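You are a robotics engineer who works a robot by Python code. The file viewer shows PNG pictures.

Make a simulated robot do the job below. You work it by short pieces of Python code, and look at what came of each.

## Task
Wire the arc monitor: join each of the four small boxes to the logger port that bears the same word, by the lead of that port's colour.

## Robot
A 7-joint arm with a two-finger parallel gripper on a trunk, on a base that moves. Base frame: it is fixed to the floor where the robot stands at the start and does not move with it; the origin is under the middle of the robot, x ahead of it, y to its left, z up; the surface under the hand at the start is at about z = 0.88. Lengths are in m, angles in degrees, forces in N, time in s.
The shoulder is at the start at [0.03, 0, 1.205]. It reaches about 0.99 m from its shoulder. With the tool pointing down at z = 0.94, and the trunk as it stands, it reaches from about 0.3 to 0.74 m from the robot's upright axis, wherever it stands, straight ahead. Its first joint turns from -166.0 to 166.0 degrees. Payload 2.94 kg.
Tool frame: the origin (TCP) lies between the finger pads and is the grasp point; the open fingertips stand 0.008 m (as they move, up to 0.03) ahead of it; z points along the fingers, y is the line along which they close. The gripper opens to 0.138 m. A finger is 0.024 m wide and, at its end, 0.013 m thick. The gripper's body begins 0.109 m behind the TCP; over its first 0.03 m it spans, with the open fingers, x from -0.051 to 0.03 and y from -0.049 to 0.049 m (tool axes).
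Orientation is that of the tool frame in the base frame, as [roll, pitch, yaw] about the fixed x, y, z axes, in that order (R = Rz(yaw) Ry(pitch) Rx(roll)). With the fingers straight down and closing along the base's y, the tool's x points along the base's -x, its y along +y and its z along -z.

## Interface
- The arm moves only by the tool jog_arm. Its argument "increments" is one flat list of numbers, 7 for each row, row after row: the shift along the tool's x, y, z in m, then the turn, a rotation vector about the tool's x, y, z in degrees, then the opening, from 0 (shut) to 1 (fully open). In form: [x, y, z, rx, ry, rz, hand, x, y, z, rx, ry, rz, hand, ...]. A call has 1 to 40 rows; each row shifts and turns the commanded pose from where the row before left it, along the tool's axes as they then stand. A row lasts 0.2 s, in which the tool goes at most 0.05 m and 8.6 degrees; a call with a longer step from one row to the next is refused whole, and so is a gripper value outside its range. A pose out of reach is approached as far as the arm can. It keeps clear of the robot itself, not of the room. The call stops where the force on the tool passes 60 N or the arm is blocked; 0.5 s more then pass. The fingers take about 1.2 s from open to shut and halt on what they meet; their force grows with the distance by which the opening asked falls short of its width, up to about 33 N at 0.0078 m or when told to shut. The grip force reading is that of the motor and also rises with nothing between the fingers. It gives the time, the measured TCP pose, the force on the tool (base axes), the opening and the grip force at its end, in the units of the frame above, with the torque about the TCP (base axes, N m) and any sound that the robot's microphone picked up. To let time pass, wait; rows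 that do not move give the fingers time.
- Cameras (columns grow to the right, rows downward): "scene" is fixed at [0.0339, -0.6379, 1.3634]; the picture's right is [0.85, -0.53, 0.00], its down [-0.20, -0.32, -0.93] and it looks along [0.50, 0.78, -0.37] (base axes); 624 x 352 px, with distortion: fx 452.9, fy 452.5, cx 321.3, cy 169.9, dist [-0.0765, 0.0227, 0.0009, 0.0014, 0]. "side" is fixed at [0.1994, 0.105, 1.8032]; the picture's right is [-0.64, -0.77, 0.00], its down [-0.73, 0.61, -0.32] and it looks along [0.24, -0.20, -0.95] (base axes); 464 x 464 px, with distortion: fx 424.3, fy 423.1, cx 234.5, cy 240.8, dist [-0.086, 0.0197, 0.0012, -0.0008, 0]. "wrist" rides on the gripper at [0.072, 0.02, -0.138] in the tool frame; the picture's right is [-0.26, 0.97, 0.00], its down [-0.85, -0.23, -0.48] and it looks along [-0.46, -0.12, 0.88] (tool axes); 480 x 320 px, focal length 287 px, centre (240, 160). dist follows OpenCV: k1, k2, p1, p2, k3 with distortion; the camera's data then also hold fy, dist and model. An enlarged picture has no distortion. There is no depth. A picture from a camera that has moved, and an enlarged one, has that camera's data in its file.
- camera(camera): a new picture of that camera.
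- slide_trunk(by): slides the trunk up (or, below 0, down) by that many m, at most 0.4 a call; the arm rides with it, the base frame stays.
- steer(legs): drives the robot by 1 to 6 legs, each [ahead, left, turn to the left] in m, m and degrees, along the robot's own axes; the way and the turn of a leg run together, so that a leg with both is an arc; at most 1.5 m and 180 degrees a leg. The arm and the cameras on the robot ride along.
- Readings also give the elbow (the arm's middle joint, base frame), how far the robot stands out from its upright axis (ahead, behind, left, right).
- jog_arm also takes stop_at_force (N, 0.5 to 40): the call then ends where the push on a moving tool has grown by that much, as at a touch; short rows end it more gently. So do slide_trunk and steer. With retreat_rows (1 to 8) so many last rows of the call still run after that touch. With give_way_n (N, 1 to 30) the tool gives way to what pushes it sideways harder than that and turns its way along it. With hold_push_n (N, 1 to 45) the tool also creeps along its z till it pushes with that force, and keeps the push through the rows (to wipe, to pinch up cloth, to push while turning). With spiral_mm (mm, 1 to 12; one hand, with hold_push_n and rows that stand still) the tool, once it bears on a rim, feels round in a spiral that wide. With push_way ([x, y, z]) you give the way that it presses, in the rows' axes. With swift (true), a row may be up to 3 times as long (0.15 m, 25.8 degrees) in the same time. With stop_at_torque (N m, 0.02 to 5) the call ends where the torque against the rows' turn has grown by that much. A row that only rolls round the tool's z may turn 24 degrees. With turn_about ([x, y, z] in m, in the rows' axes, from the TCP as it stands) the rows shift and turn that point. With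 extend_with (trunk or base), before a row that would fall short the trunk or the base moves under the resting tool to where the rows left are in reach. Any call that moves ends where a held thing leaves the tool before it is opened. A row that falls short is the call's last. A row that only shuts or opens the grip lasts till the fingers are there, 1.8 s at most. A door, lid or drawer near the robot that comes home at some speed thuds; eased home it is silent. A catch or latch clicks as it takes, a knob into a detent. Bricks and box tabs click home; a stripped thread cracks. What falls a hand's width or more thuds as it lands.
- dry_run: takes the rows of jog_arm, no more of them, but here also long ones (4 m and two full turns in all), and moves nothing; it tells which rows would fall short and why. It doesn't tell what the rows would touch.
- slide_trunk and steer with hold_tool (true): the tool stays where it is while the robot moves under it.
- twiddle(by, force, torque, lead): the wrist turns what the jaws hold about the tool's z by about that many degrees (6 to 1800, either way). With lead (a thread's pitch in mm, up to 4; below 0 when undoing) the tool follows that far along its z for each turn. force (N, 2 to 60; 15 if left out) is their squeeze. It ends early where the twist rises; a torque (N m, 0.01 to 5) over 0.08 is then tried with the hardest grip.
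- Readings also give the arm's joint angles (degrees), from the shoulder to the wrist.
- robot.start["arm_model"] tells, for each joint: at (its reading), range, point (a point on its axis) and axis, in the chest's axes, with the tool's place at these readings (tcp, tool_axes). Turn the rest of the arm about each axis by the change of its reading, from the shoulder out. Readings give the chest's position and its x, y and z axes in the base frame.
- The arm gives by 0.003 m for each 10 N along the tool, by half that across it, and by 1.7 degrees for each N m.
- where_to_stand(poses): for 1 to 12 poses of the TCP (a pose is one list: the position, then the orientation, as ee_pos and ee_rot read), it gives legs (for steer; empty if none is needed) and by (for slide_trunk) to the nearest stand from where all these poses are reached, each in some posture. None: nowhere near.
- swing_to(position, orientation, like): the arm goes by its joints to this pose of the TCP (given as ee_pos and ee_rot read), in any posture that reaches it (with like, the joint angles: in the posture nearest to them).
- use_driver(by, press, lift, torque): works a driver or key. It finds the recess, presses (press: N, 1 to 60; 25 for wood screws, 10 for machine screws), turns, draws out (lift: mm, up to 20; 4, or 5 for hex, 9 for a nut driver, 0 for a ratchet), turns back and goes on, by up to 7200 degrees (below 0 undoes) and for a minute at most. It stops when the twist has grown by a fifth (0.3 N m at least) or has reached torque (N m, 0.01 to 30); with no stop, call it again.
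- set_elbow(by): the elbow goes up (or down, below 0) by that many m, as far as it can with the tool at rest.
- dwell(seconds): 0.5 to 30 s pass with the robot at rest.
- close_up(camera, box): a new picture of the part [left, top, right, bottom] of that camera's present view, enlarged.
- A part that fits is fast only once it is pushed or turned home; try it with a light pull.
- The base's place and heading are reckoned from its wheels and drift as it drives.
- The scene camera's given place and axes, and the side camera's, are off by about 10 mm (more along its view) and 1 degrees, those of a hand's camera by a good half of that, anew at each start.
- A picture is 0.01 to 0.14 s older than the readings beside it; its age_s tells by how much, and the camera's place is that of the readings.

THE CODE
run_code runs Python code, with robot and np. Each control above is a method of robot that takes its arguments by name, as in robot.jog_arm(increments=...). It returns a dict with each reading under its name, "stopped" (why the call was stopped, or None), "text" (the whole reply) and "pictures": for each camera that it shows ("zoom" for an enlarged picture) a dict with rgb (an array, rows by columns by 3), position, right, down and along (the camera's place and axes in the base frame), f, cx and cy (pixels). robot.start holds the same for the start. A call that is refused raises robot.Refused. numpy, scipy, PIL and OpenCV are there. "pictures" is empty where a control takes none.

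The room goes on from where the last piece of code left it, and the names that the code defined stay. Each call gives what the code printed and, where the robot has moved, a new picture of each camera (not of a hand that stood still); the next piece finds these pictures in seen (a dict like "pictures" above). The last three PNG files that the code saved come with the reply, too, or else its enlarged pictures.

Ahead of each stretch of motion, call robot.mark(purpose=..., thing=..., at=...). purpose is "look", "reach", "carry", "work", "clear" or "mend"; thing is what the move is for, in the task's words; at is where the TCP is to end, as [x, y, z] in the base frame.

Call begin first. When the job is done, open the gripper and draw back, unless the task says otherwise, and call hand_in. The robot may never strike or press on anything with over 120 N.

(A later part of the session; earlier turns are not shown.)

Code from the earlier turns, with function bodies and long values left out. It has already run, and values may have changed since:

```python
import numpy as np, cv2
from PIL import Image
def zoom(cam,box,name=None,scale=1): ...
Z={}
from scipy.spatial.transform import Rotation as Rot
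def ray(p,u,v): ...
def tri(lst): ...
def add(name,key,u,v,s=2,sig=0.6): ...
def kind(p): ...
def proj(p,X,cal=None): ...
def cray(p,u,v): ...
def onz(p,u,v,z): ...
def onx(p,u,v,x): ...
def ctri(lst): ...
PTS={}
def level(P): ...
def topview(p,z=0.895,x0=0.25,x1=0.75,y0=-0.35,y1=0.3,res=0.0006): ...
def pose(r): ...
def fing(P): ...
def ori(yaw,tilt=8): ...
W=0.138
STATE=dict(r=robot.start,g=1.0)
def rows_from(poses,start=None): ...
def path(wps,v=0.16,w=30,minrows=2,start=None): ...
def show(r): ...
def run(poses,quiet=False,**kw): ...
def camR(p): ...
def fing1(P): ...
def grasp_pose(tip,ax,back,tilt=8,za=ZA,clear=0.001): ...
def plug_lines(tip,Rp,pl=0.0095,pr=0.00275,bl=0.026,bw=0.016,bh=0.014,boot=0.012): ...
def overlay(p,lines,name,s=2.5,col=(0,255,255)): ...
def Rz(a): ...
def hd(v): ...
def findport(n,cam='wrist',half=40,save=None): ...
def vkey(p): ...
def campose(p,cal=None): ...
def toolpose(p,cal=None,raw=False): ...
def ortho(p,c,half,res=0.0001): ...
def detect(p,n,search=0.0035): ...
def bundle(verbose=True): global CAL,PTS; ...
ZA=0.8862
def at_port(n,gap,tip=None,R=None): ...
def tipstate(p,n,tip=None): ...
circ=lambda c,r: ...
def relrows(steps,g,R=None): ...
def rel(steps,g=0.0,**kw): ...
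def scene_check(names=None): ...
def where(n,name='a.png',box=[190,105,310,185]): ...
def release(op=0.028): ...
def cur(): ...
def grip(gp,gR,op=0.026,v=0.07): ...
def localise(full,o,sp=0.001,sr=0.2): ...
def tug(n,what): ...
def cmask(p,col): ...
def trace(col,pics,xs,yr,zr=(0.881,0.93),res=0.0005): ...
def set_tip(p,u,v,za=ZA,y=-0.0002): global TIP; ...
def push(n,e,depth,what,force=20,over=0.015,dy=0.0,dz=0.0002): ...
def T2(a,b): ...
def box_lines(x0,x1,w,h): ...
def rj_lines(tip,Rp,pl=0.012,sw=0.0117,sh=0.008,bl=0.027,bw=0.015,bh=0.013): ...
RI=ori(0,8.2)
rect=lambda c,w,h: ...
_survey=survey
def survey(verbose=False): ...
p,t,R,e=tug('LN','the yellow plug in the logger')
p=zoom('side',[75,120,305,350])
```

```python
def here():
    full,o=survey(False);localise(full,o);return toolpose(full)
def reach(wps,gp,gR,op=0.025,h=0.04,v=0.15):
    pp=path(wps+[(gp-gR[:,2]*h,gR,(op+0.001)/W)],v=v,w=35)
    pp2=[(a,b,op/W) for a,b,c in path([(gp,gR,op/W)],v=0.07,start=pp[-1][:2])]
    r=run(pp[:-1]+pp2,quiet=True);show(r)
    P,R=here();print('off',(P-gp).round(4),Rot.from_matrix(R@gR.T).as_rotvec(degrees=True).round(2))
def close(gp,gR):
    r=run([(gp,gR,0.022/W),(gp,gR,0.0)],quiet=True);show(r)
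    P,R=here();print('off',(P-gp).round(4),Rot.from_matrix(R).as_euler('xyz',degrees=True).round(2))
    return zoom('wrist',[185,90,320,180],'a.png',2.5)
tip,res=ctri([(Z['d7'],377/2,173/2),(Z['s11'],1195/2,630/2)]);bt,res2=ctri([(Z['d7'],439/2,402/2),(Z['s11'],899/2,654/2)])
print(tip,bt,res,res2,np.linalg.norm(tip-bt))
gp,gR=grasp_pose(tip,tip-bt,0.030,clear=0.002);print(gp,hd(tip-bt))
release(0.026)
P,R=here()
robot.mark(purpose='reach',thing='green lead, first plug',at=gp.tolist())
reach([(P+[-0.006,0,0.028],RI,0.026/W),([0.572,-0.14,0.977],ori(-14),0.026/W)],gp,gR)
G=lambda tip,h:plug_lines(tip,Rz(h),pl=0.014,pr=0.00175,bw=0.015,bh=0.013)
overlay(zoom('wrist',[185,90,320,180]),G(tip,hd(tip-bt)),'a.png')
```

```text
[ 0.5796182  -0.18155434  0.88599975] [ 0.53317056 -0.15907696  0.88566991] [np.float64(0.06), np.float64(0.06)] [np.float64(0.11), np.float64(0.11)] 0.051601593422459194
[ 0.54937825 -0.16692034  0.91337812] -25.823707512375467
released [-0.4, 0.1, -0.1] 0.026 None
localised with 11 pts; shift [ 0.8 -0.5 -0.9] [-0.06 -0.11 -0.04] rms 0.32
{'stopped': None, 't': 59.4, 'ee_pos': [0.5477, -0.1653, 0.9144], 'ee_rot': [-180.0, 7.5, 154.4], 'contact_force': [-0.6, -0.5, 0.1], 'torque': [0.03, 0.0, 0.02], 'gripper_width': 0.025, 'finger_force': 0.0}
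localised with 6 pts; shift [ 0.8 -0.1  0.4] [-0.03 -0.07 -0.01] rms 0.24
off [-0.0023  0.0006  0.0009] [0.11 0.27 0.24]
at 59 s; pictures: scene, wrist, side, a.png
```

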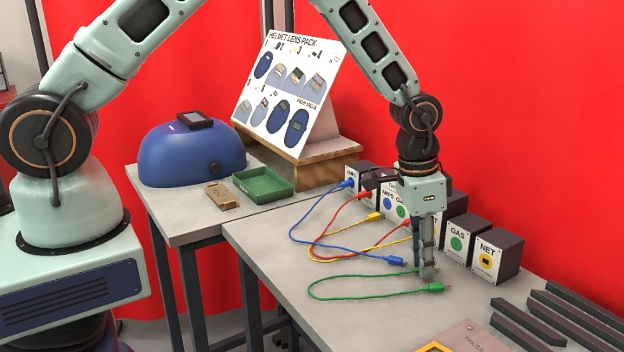

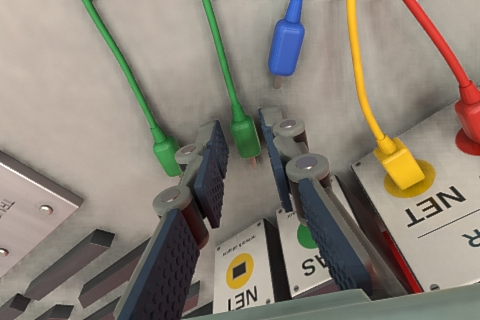

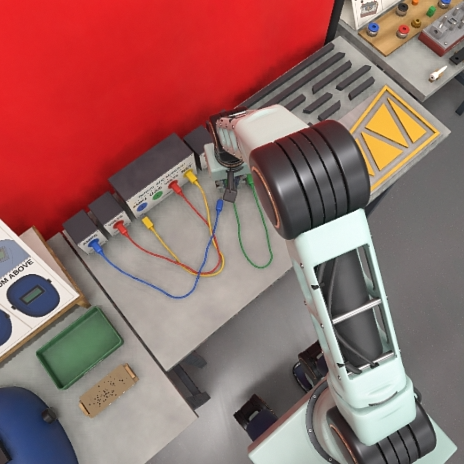

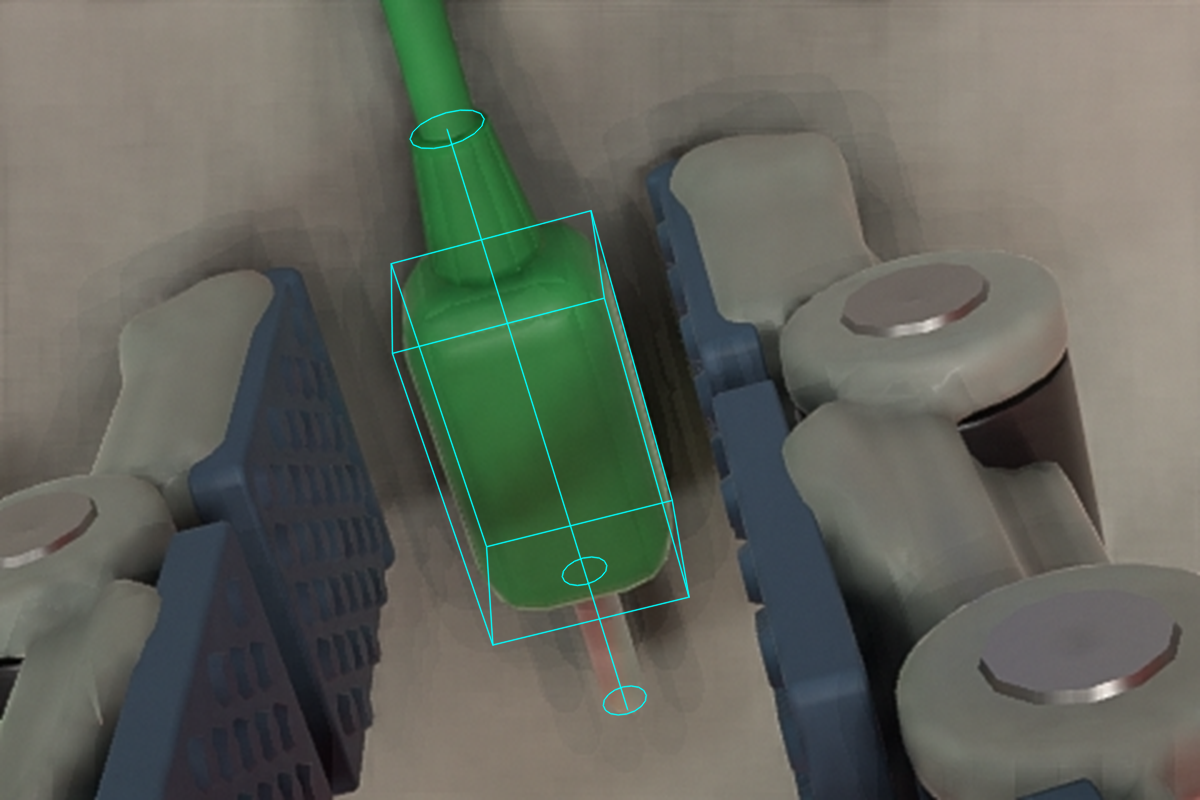

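```python
Z['w17']=close(gp,gR)
```

```text
{'stopped': None, 't': 60.0, 'ee_pos': [0.5491, -0.167, 0.9142], 'ee_rot': [-180.0, 7.5, 154.4], 'contact_force': [0.3, -0.7, 0.3], 'torque': [0.01, 0.01, 0.01], 'gripper_width': 0.0153, 'finger_force': 33.2}
localised with 8 pts; shift [0.8 0.3 0.1] [-0.12 -0.05  0.09] rms 0.47
off [ 0.0002 -0.0005  0.0009] [-180.      7.7   154.45]
at 60 s; pictures: scene, wrist, side, a.png
```

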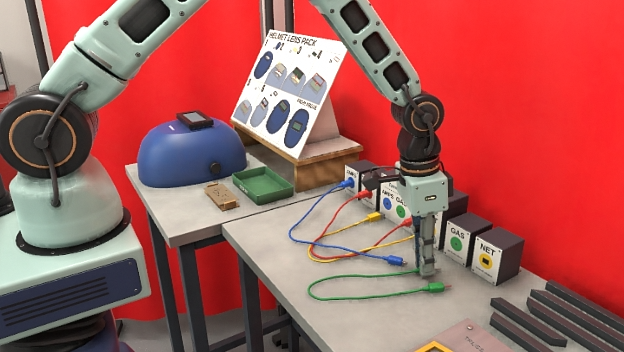

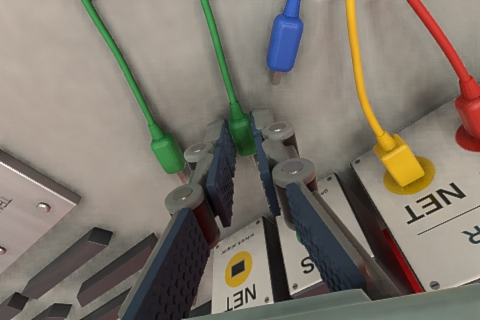

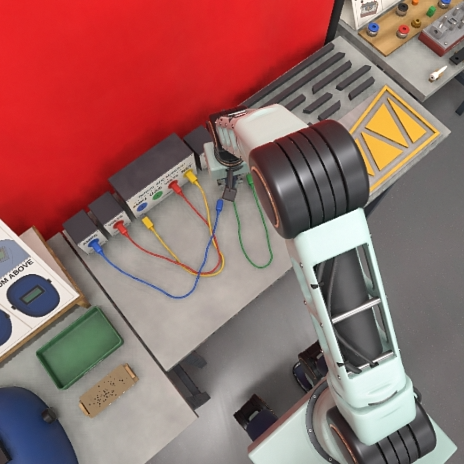

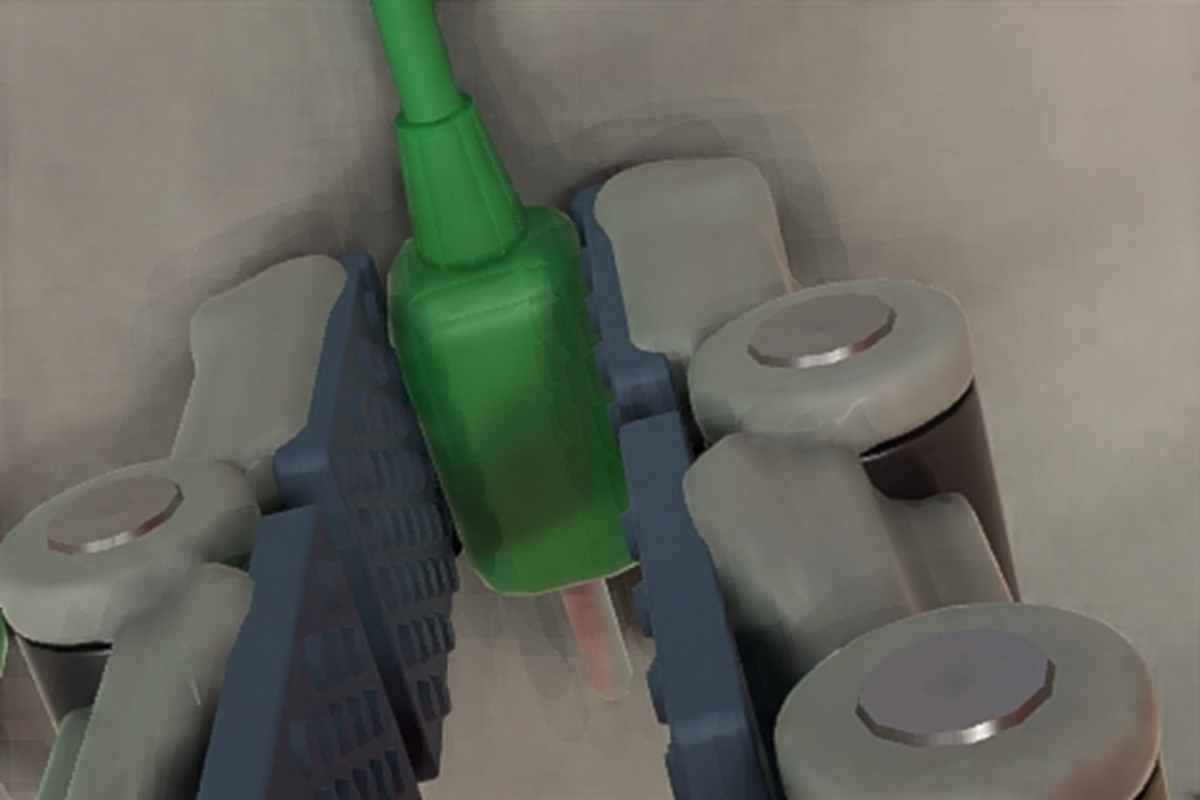

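```python
set_tip(Z['w17'],616,697,y=-0.0003)
RI=ori(0,7.8)
P,R=cur();pre=at_port('LG',0.006);print(pre)
robot.mark(purpose='carry',thing='green lead, first plug, to the logger GAS port',at=pre.tolist())
pp=path([(P+[-0.003,0.004,0.05],ori(-20),0),([0.548,-0.095,0.995],ori(0),0),([0.562,-0.025,0.98],ori(6),0),([0.578,-0.0175,0.955],ori(1),0),(pre,RI,0)],v=0.12,w=35)
r=run(pp,quiet=True);show(r)
p,t,R,e=where('LG',None)
overlay(p,plug_lines(t,R@RI.T,pl=0.014,pr=0.00175,bw=0.015,bh=0.013)+[circ(PTS['LG'],0.002),[t,t+np.array([e[0],0,0])]],'a.png')
Z['s10']=zoom('scene',[270,190,470,320],'b.png',2)
```

```text
tip in tool [-0.0301 -0.0002  0.0324]
[ 0.58590742 -0.01715081  0.94481319]
{'stopped': None, 't': 63.0, 'ee_pos': [0.5867, -0.0181, 0.9445], 'ee_rot': [-180.0, 7.7, 179.8], 'contact_force': [-0.2, 0.3, 0.3], 'torque': [0.0, 0.0, 0.01], 'gripper_width': 0.0153, 'finger_force': 32.6}
localised with 13 pts; shift [ 0.2 -0.6 -1.1] [ 0.05 -0.01 -0.04] rms 0.6
port - tip (mm) [5.35 1.77 1.23] turn [-0.05 -0.08 -0.3 ]
at 63 s; pictures: scene, wrist, side, a.png, b.png
```

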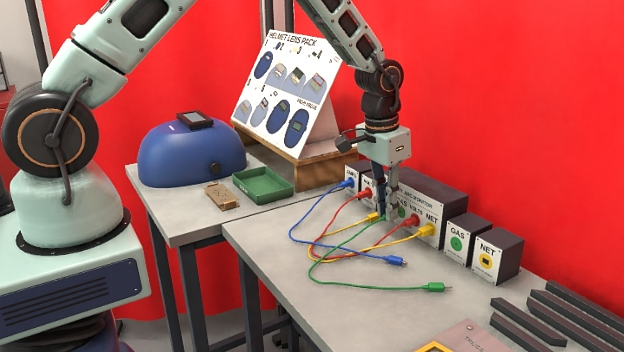

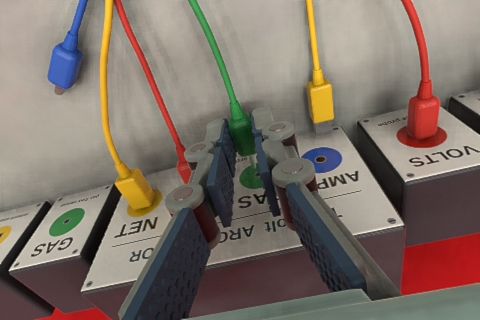

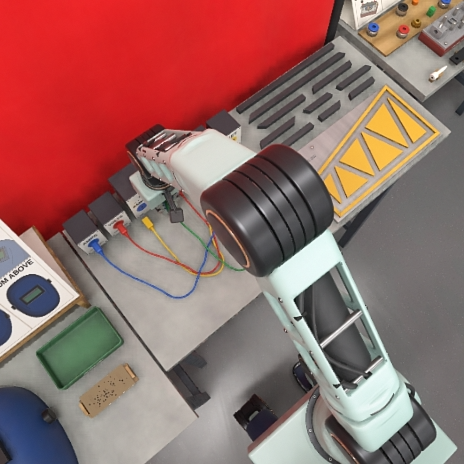

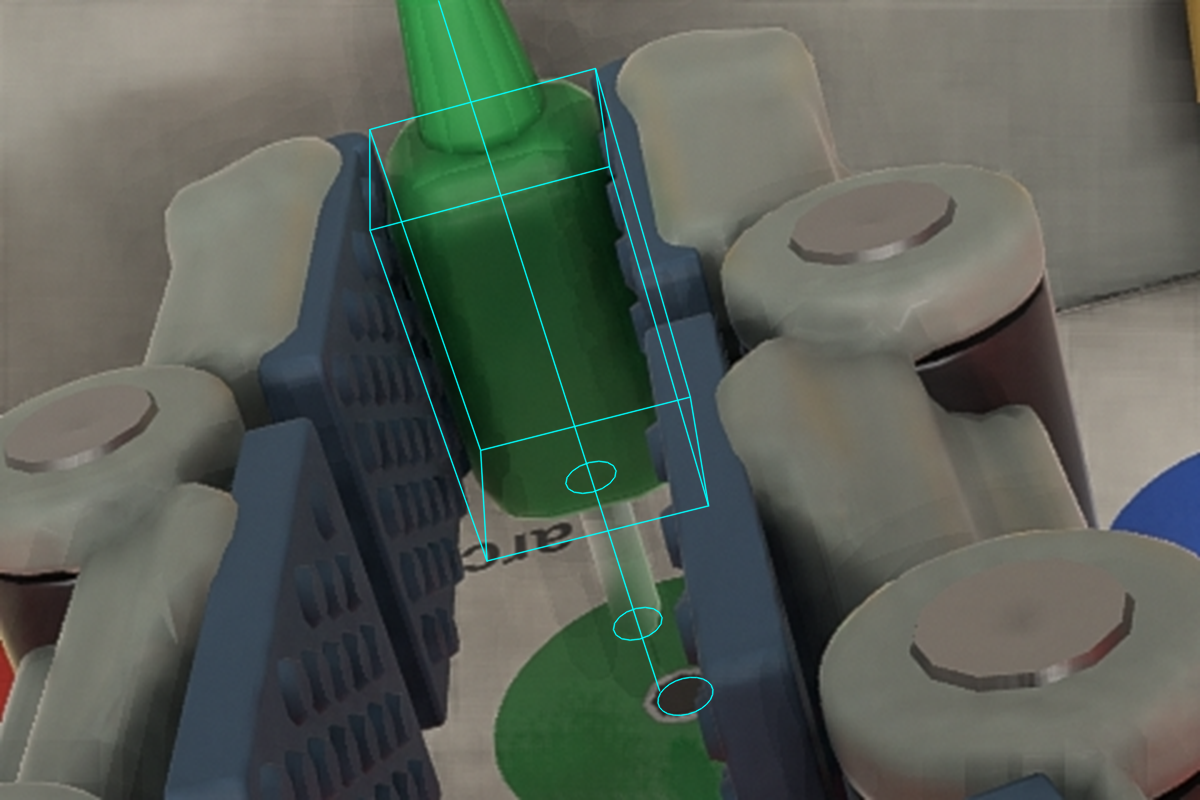

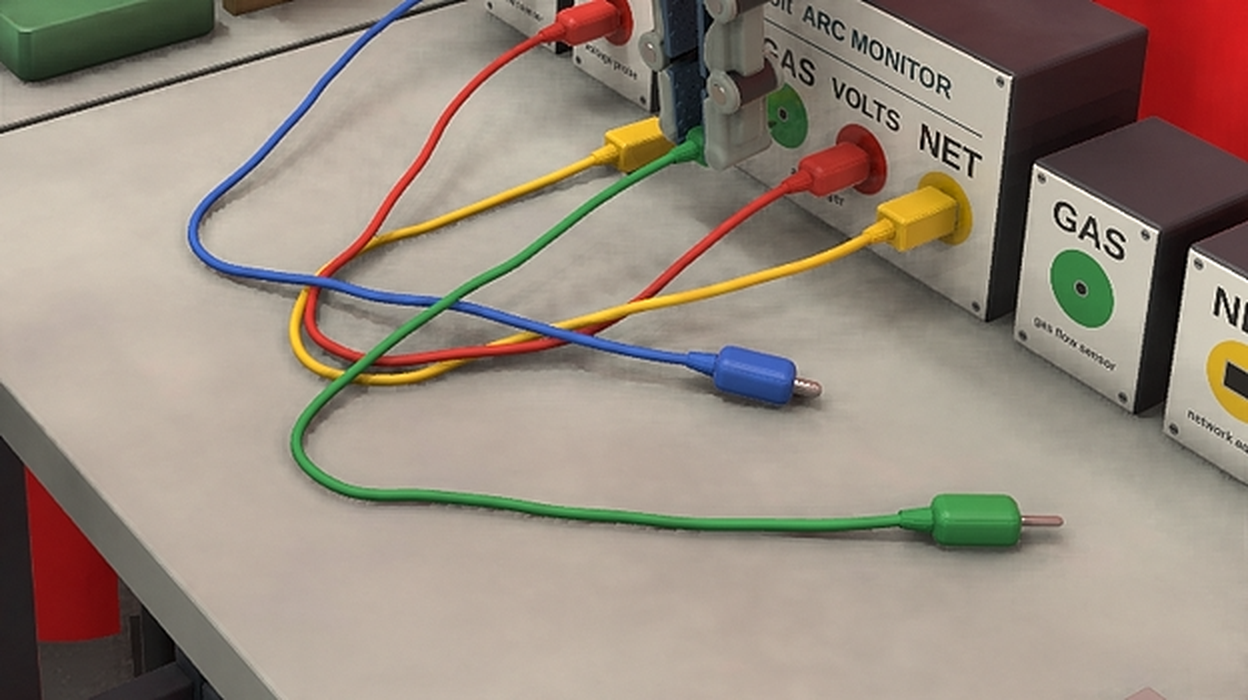

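```python
robot.mark(purpose='work',thing='push the green plug into the logger GAS port',at=at_port('LG',-0.014).tolist())
rel([[(e[0]-0.002)/2,(e[1]-0.0003)/2,e[2]/2]]*2)
p,t,R,e=where('LG',None)
overlay(p,plug_lines(t,R@RI.T,pl=0.014,pr=0.00175,bw=0.015,bh=0.013)[:1]+[circ(PTS['LG'],0.002),[t,t+np.array([e[0],0,0])]],'a.png')
```

```text
t: 63.9
ee_pos: [0.5883, -0.0157, 0.9457]
ee_rot: [-180.0, 7.7, 179.8]
contact_force: [-0.3, -0.9, -1.2]
torque: [0.03, 0.01, 0.03]
gripper_width: 0.0153
finger_force: 32.6
localised with 13 pts; shift [ 0.4 -0.5 -0.9] [ 0.09 -0.16  0.06] rms 0.6
port - tip (mm) [ 2.53 -0.36 -0.53] turn [-0.06 -0.05 -0.27]
at 64 s; pictures: scene, wrist, side, a.png
```

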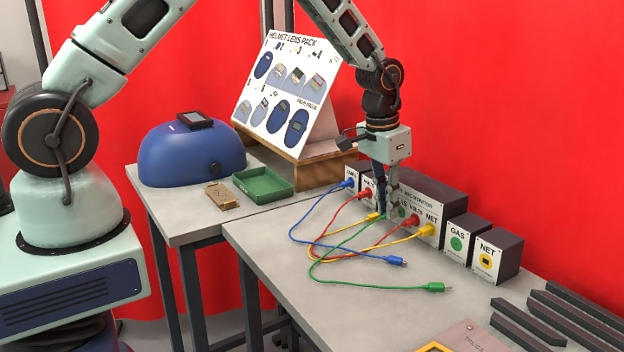

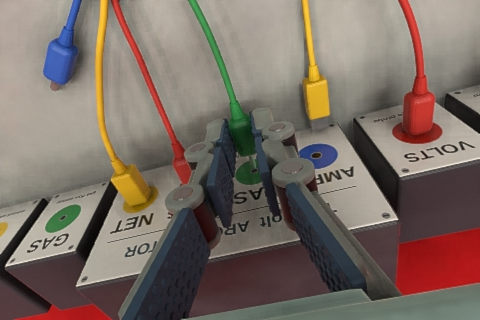

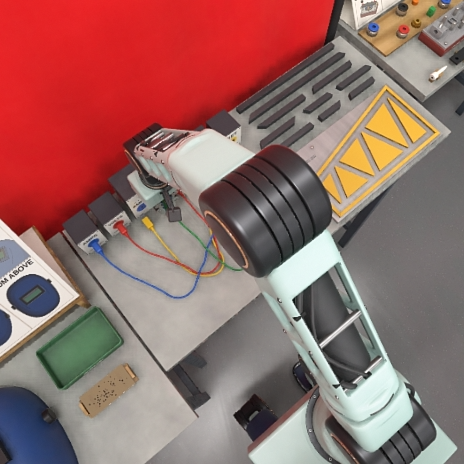

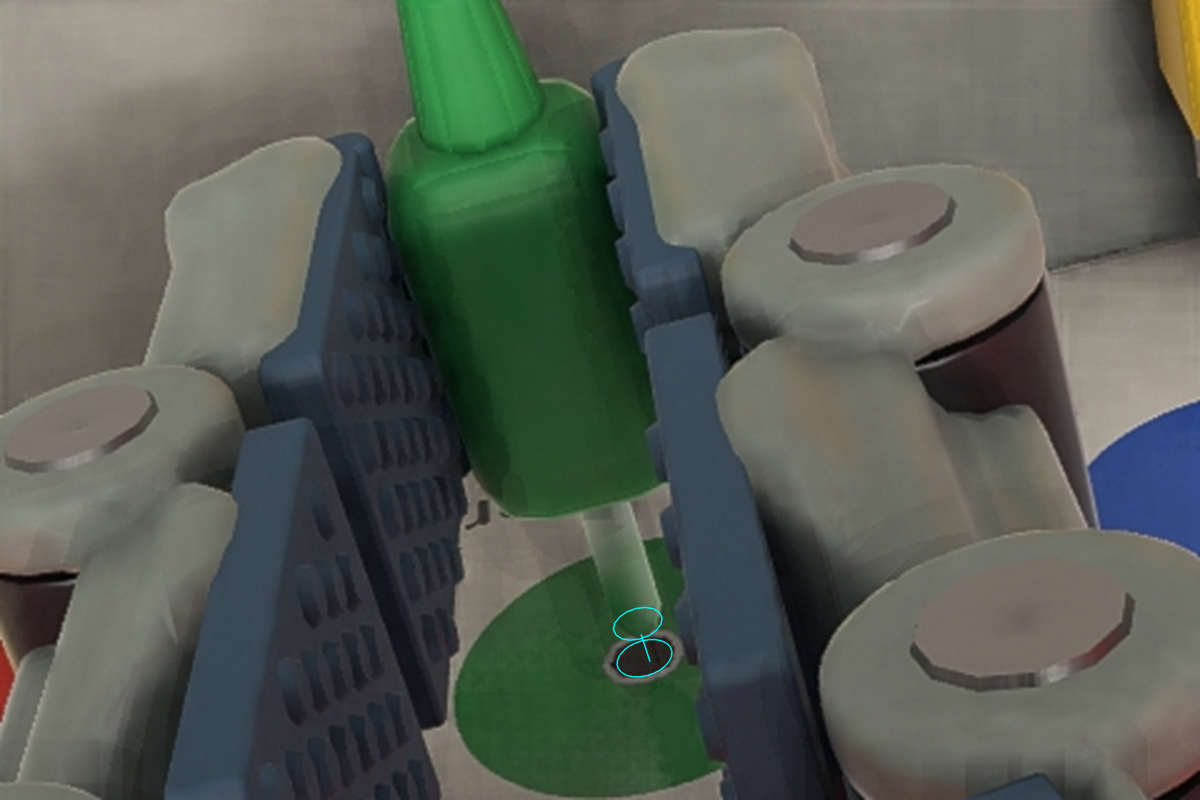

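```python
p,t,R,e=push('LG',e,0.014,'the green plug into the logger GAS port',dy=0.0,dz=0.0002)
```

```text
t: 67.7
ee_pos: [0.6066, -0.0169, 0.9457]
ee_rot: [-180.0, 6.9, 179.8]
contact_force: [-4.5, -1.0, 1.2]
torque: [0.01, 0.0, 0.02]
gripper_width: 0.0153
finger_force: 32.9
heard: snap
stopped in row 15: the force on the tool changed by as much as was asked; the commanded pose now lies on the row's line, as far along as the tool got
localised with 12 pts; shift [-0.4  0.3 -2.6] [ 0.01 -0.13 -0.01] rms 0.63
port - tip (mm) [-13.98   0.26  -0.16] turn [ 0.08  0.83 -0.19]
at 68 s; pictures: scene, wrist, side, a.png
```

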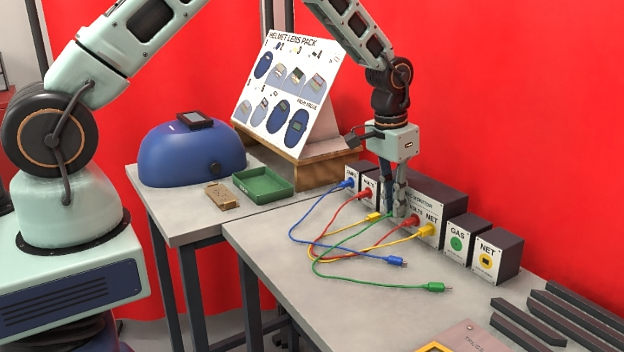

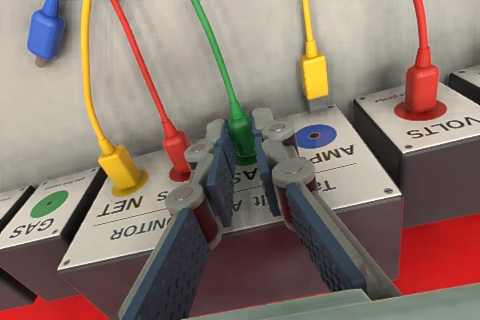

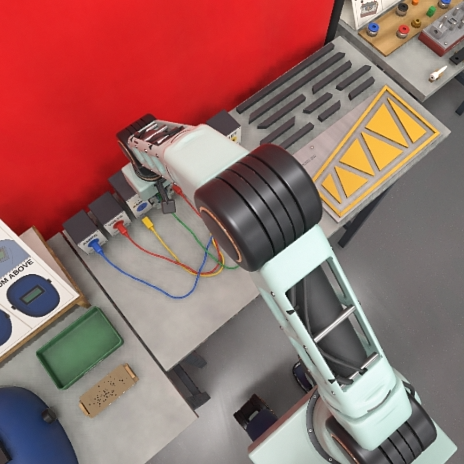

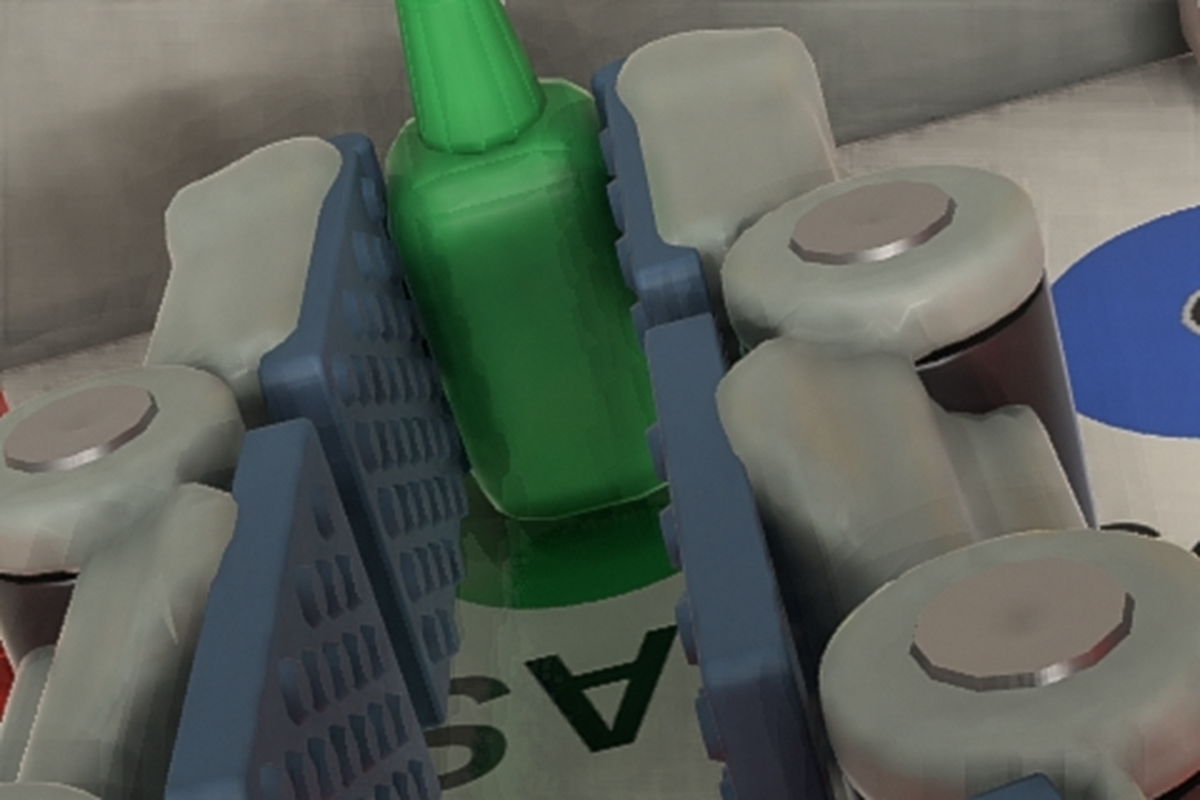

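```python
def tug(n,what):
    f=STATE['r']['contact_force'][0];d=(2.0-f)/1500
    robot.mark(purpose='work',thing='light pull on '+what,at=(cur()[0]-[0.0005,0,0]).tolist())
    r=rel([[-d/3,0,0]]*3+[[0,0,0]]*2)
    return where(n)
p,t,R,e=tug('LG','the green plug in the logger')
Z['s13']=zoom('scene',[372,245,476,303],'b.png',2)
```

```text
t: 68.7
ee_pos: [0.6063, -0.0173, 0.9457]
ee_rot: [-180.0, 8.1, 179.8]
contact_force: [1.7, 1.1, -0.7]
mean force: [2.24, 0.18, -0.46]
torque: [0.0, -0.07, 0.04]
gripper_width: 0.0153
finger_force: 33.0
localised with 12 pts; shift [ 0.2 -0.4 -0.8] [ 0.02 -0.11  0.04] rms 0.61
port - tip (mm) [-14.     0.26  -0.29] turn [-0.01 -0.46 -0.15]
at 69 s; pictures: scene, wrist, side, a.png, b.png
```

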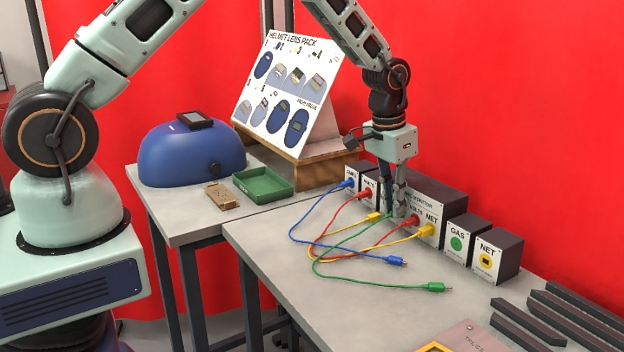

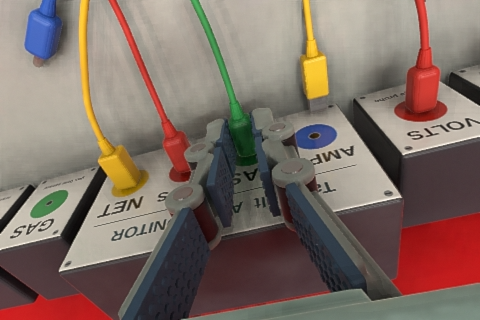

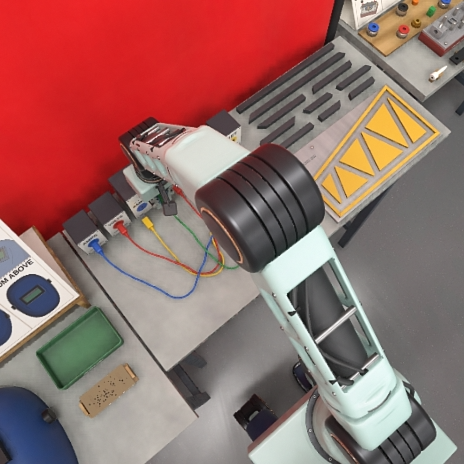

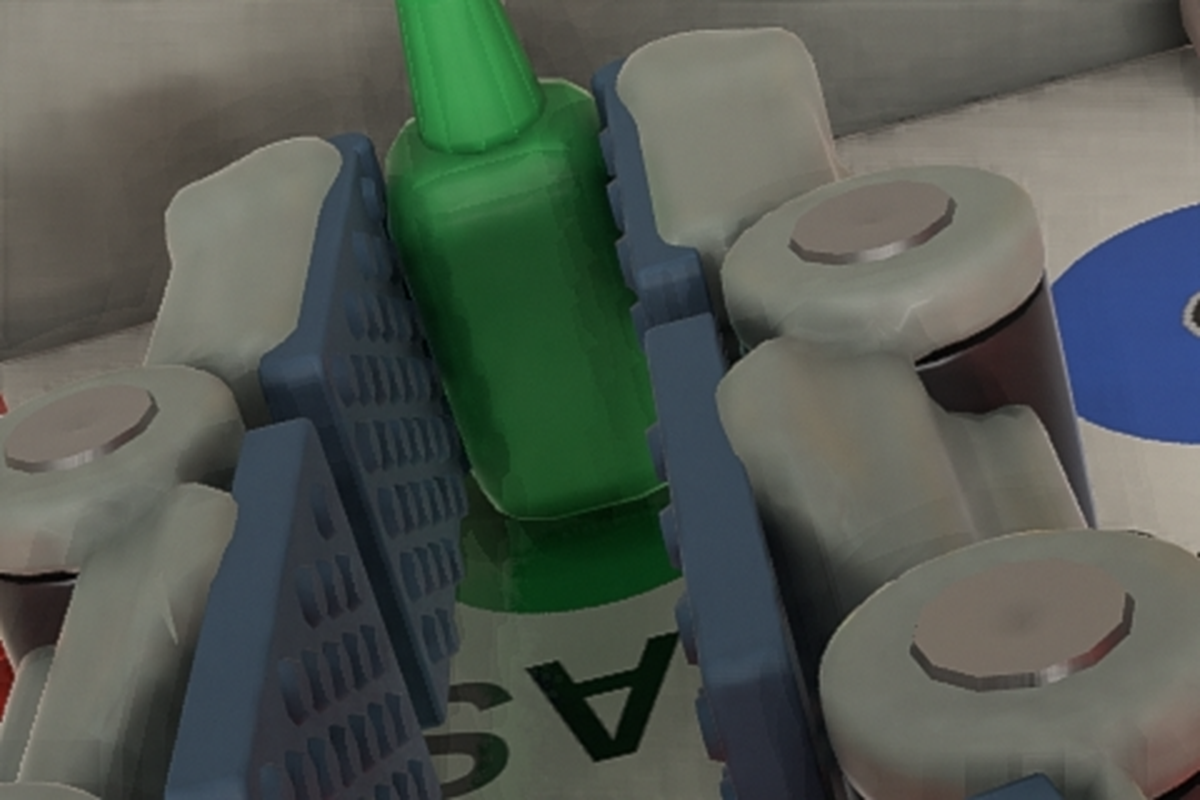

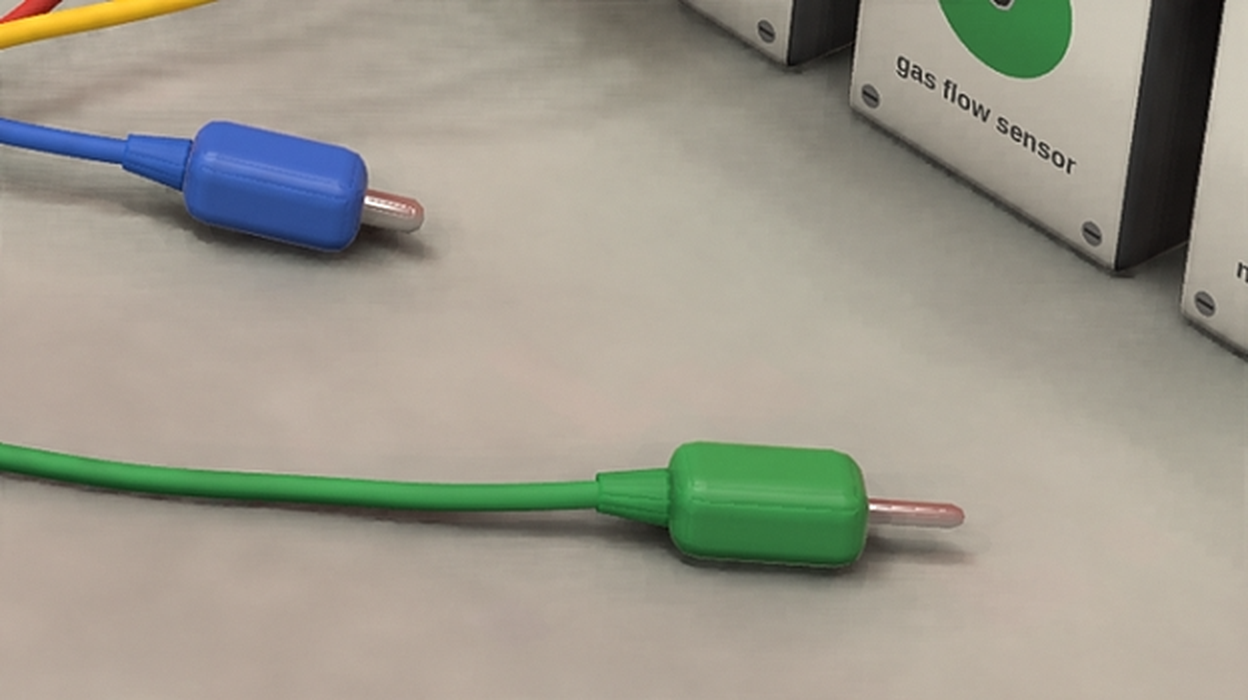

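```python
tip=onz(Z['s13'],964/2,516/2,ZA);bt=onz(Z['s13'],598/2,493/2,ZA);print(tip,bt,hd(tip-bt),np.linalg.norm(tip-bt))
gp,gR=grasp_pose(tip,tip-bt,0.030,clear=0.0015)
release(0.026)
P,R=here()
robot.mark(purpose='reach',thing='green lead, second plug',at=gp.tolist())
pp=path([(P+[-0.006,0,0.03],RI,0.026/W),([0.56,-0.12,0.99],ori(-20),0.028/W),(gp-gR[:,2]*0.03,gR,0.028/W)],v=0.15,w=35)
r=run(pp,quiet=True);show(r)
here()
Z['w18']=zoom('wrist',[175,75,310,165])
overlay(Z['w18'],G(tip,hd(tip-bt)),'a.png')
Z['s14']=zoom('scene',[372,245,476,303],'b.png',2)
```

```text
[ 0.55475208 -0.23340824  0.8862    ] [ 0.51452001 -0.20105907  0.8862    ] -38.801509088146815 0.051624494277759496
released [-0.5, -1.0, -0.6] 0.0257 None
localised with 11 pts; shift [-0.6  0.6 -0.4] [ 0.02 -0.09  0.03] rms 0.61
{'stopped': None, 't': 72.3, 'ee_pos': [0.5257, -0.209, 0.9457], 'ee_rot': [-179.9, 7.8, 141.2], 'contact_force': [-0.8, 0.2, 0.4], 'torque': [-0.01, 0.0, 0.0], 'gripper_width': 0.0278, 'finger_force': 0.1}
localised with 7 pts; shift [ 1.5 -0.5 -1.5] [-0.07 -0.03 -0.08] rms 0.19
at 72 s; pictures: scene, wrist, side, a.png, b.png
```

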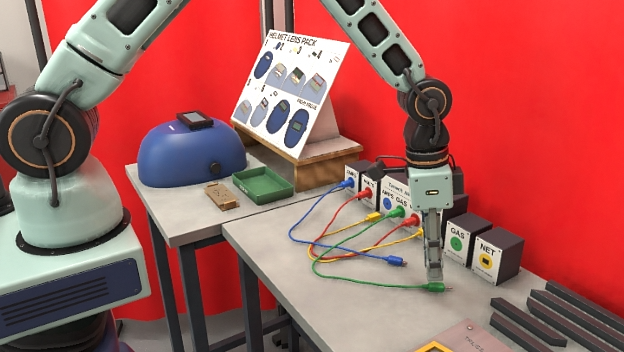

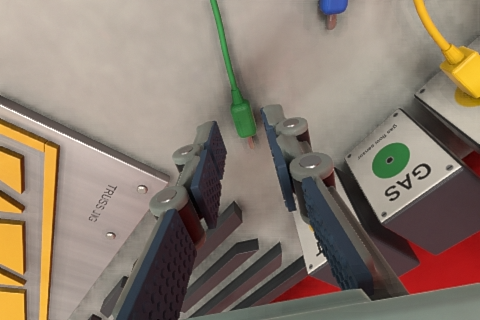

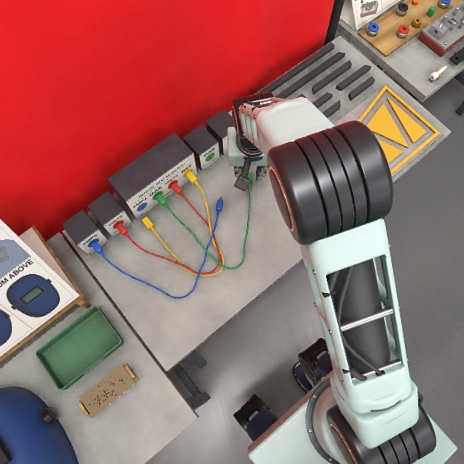

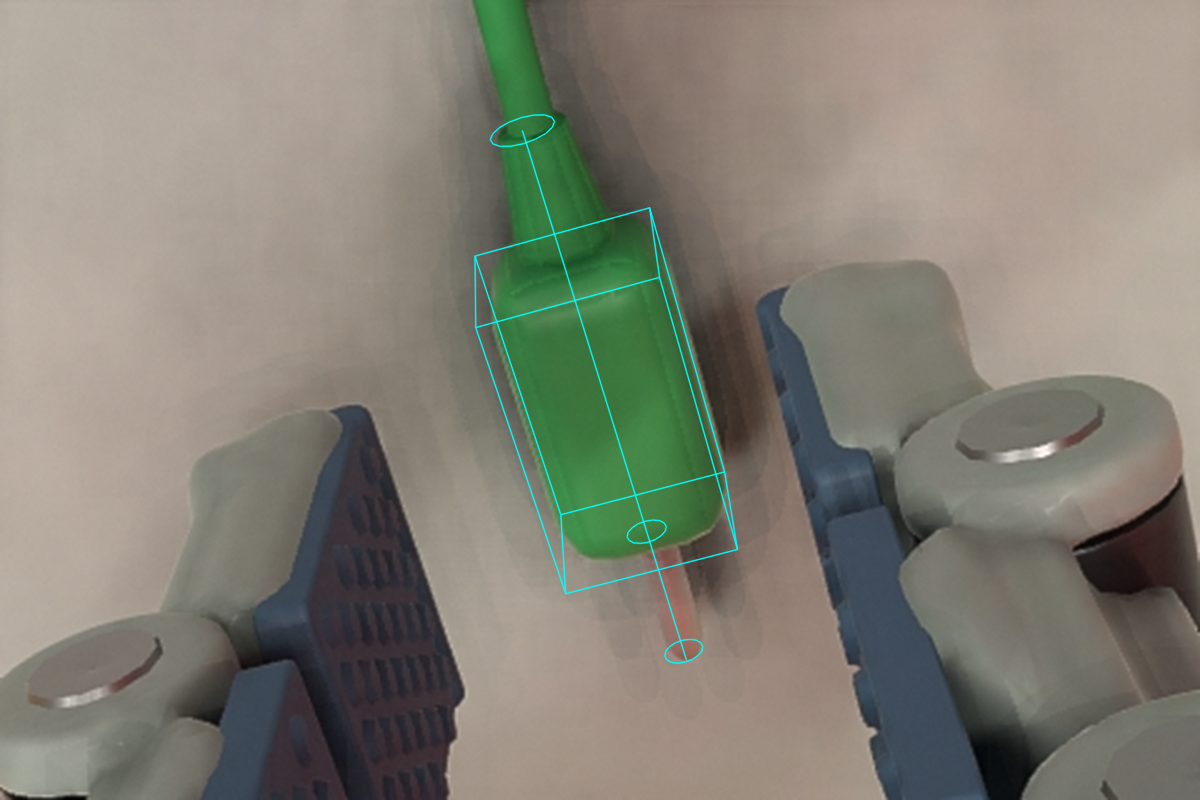

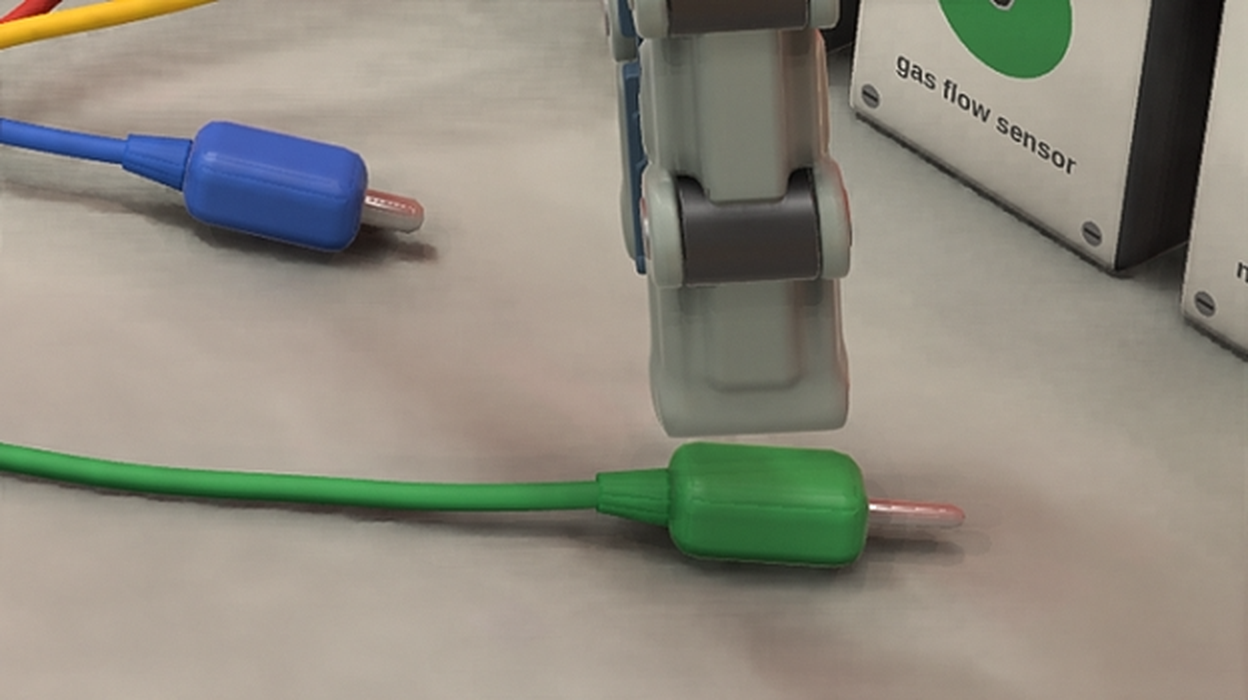

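```python
tip,res=ctri([(Z['w18'],687/2.5,659/2.5),(Z['s14'],964/2,516/2)]);bt,res2=ctri([(Z['w18'],531/2.5,125/2.5),(Z['s14'],598/2,493/2)])
print(tip,bt,res,res2,hd(tip-bt))
gp,gR=grasp_pose(tip,tip-bt,0.030,clear=0.0015)
Z['w19']=grip(gp,gR)
P,R=toolpose(Z['w19']);print(P-gp,Rot.from_matrix(R).as_euler('xyz',degrees=True))
Z['s15']=zoom('scene',[372,245,476,303],'b.png',2)
```

```text
[ 0.55479152 -0.23334828  0.8861258 ] [ 0.51489707 -0.20042626  0.88554951] [np.float64(0.03), np.float64(0.03)] [np.float64(0.24), np.float64(0.24)] -39.53040728420239
{'stopped': None, 't': 74.1, 'ee_pos': [0.5277, -0.2124, 0.9118], 'ee_rot': [-179.9, 7.7, 140.3], 'contact_force': [0.0, 0.8, 0.7], 'torque': [-0.03, -0.04, -0.02], 'gripper_width': 0.0152, 'finger_force': 33.2}
localised with 6 pts; shift [ 1.  -0.9 -0.1] [-0.11 -0.   -0.04] rms 0.2
[-0.00075231 -0.00055323 -0.00138608] [-179.84951088    7.96693415  140.18992292]
at 74 s; pictures: scene, wrist, side, a.png, b.png
```

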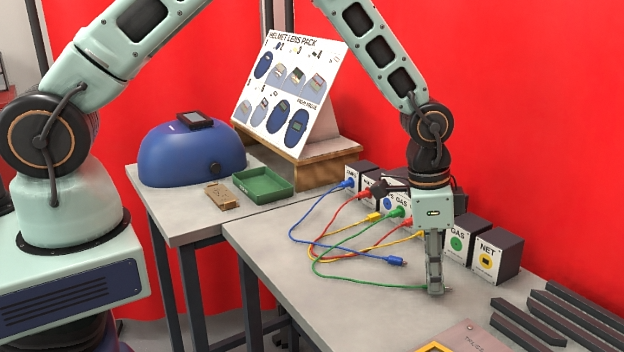

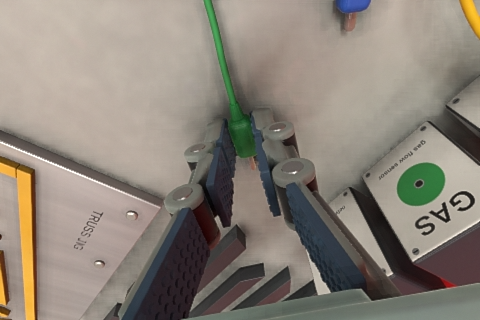

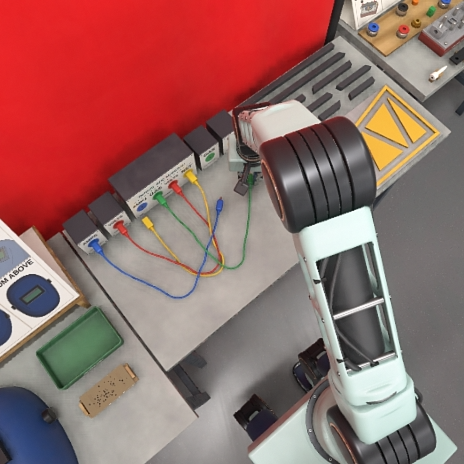

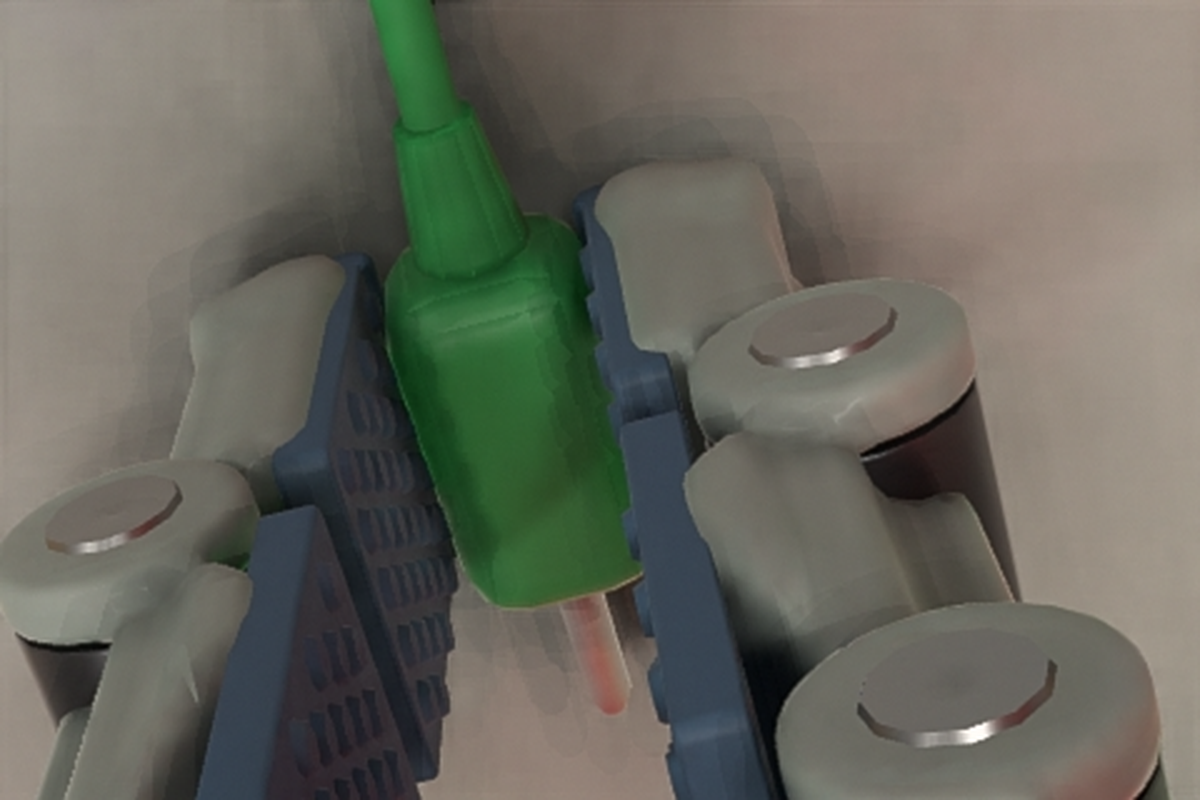

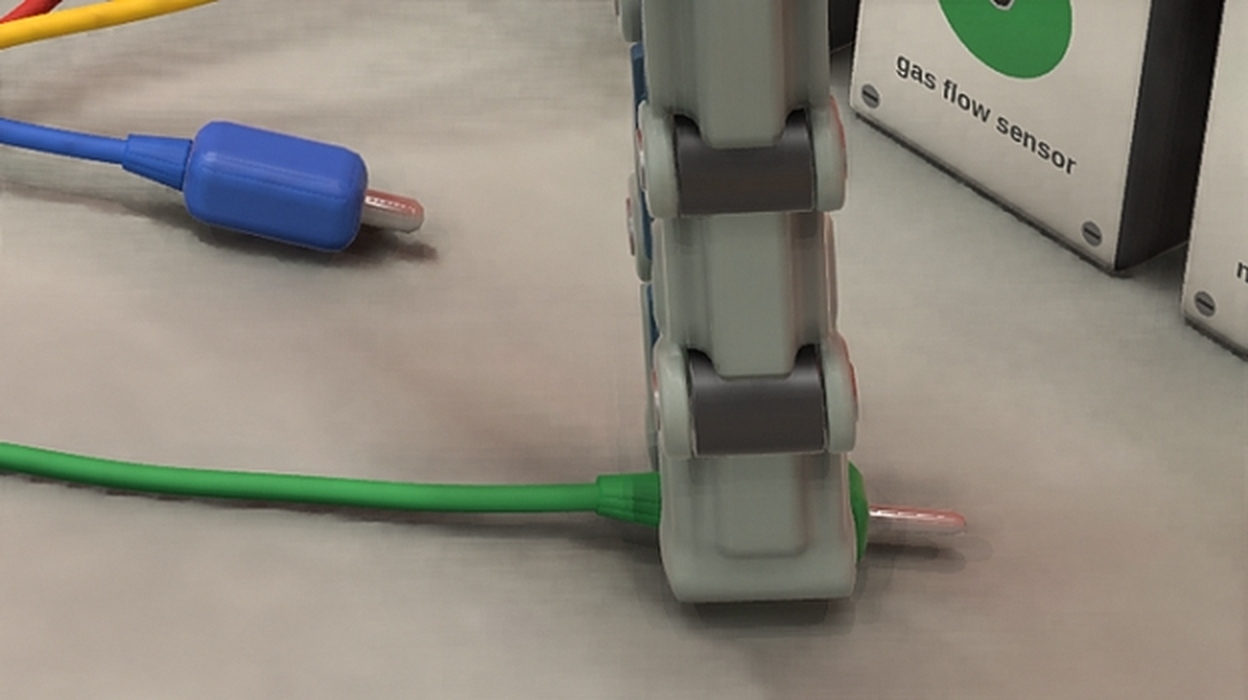

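```python
print(ctri([(Z['w19'],616/2.5,713/2.5),(Z['s15'],965/2,522/2)]))
set_tip(Z['w19'],616,713,za=0.8861,y=-0.0003)
RI=ori(0,8.0)
P,R=cur();pre=at_port('bG',0.004);print(pre)
robot.mark(purpose='carry',thing='green lead, second plug, to the GAS box',at=pre.tolist())
pp=path([(P+[0.004,0.002,0.024],ori(-32),0),([0.56,-0.18,0.948],ori(-7),0),(pre,RI,0)],v=0.11,w=35)
r=run(pp,quiet=True);show(r)
p,t,R,e=where('bG',None)
overlay(p,plug_lines(t,R@RI.T,pl=0.014,pr=0.00175,bw=0.015,bh=0.013)[:1]+[circ(PTS['bG'],0.002),[t,t+np.array([e[0],0,0])]],'a.png')
Z['s10']=zoom('scene',[270,190,470,320],'b.png',2)
```

```text
(array([ 0.5538823 , -0.23444794,  0.88622654]), [np.float64(0.06), np.float64(0.06)])
tip in tool [-0.0301 -0.0003  0.0298]
[ 0.58805369 -0.17098508  0.94226509]
{'stopped': None, 't': 76.3, 'ee_pos': [0.5878, -0.1705, 0.9421], 'ee_rot': [179.7, 7.6, 179.8], 'contact_force': [0.0, -0.4, -0.3], 'torque': [-0.01, 0.01, 0.02], 'gripper_width': 0.0152, 'finger_force': 32.7}
localised with 3 pts; shift [ 1.1 -0.1 -0.8] [-0.03 -0.06  0.04] rms 0.16
port - tip (mm) [ 3.47 -0.88  0.13] turn [ 0.19  0.22 -0.02]
at 76 s; pictures: scene, wrist, side, a.png, b.png
```

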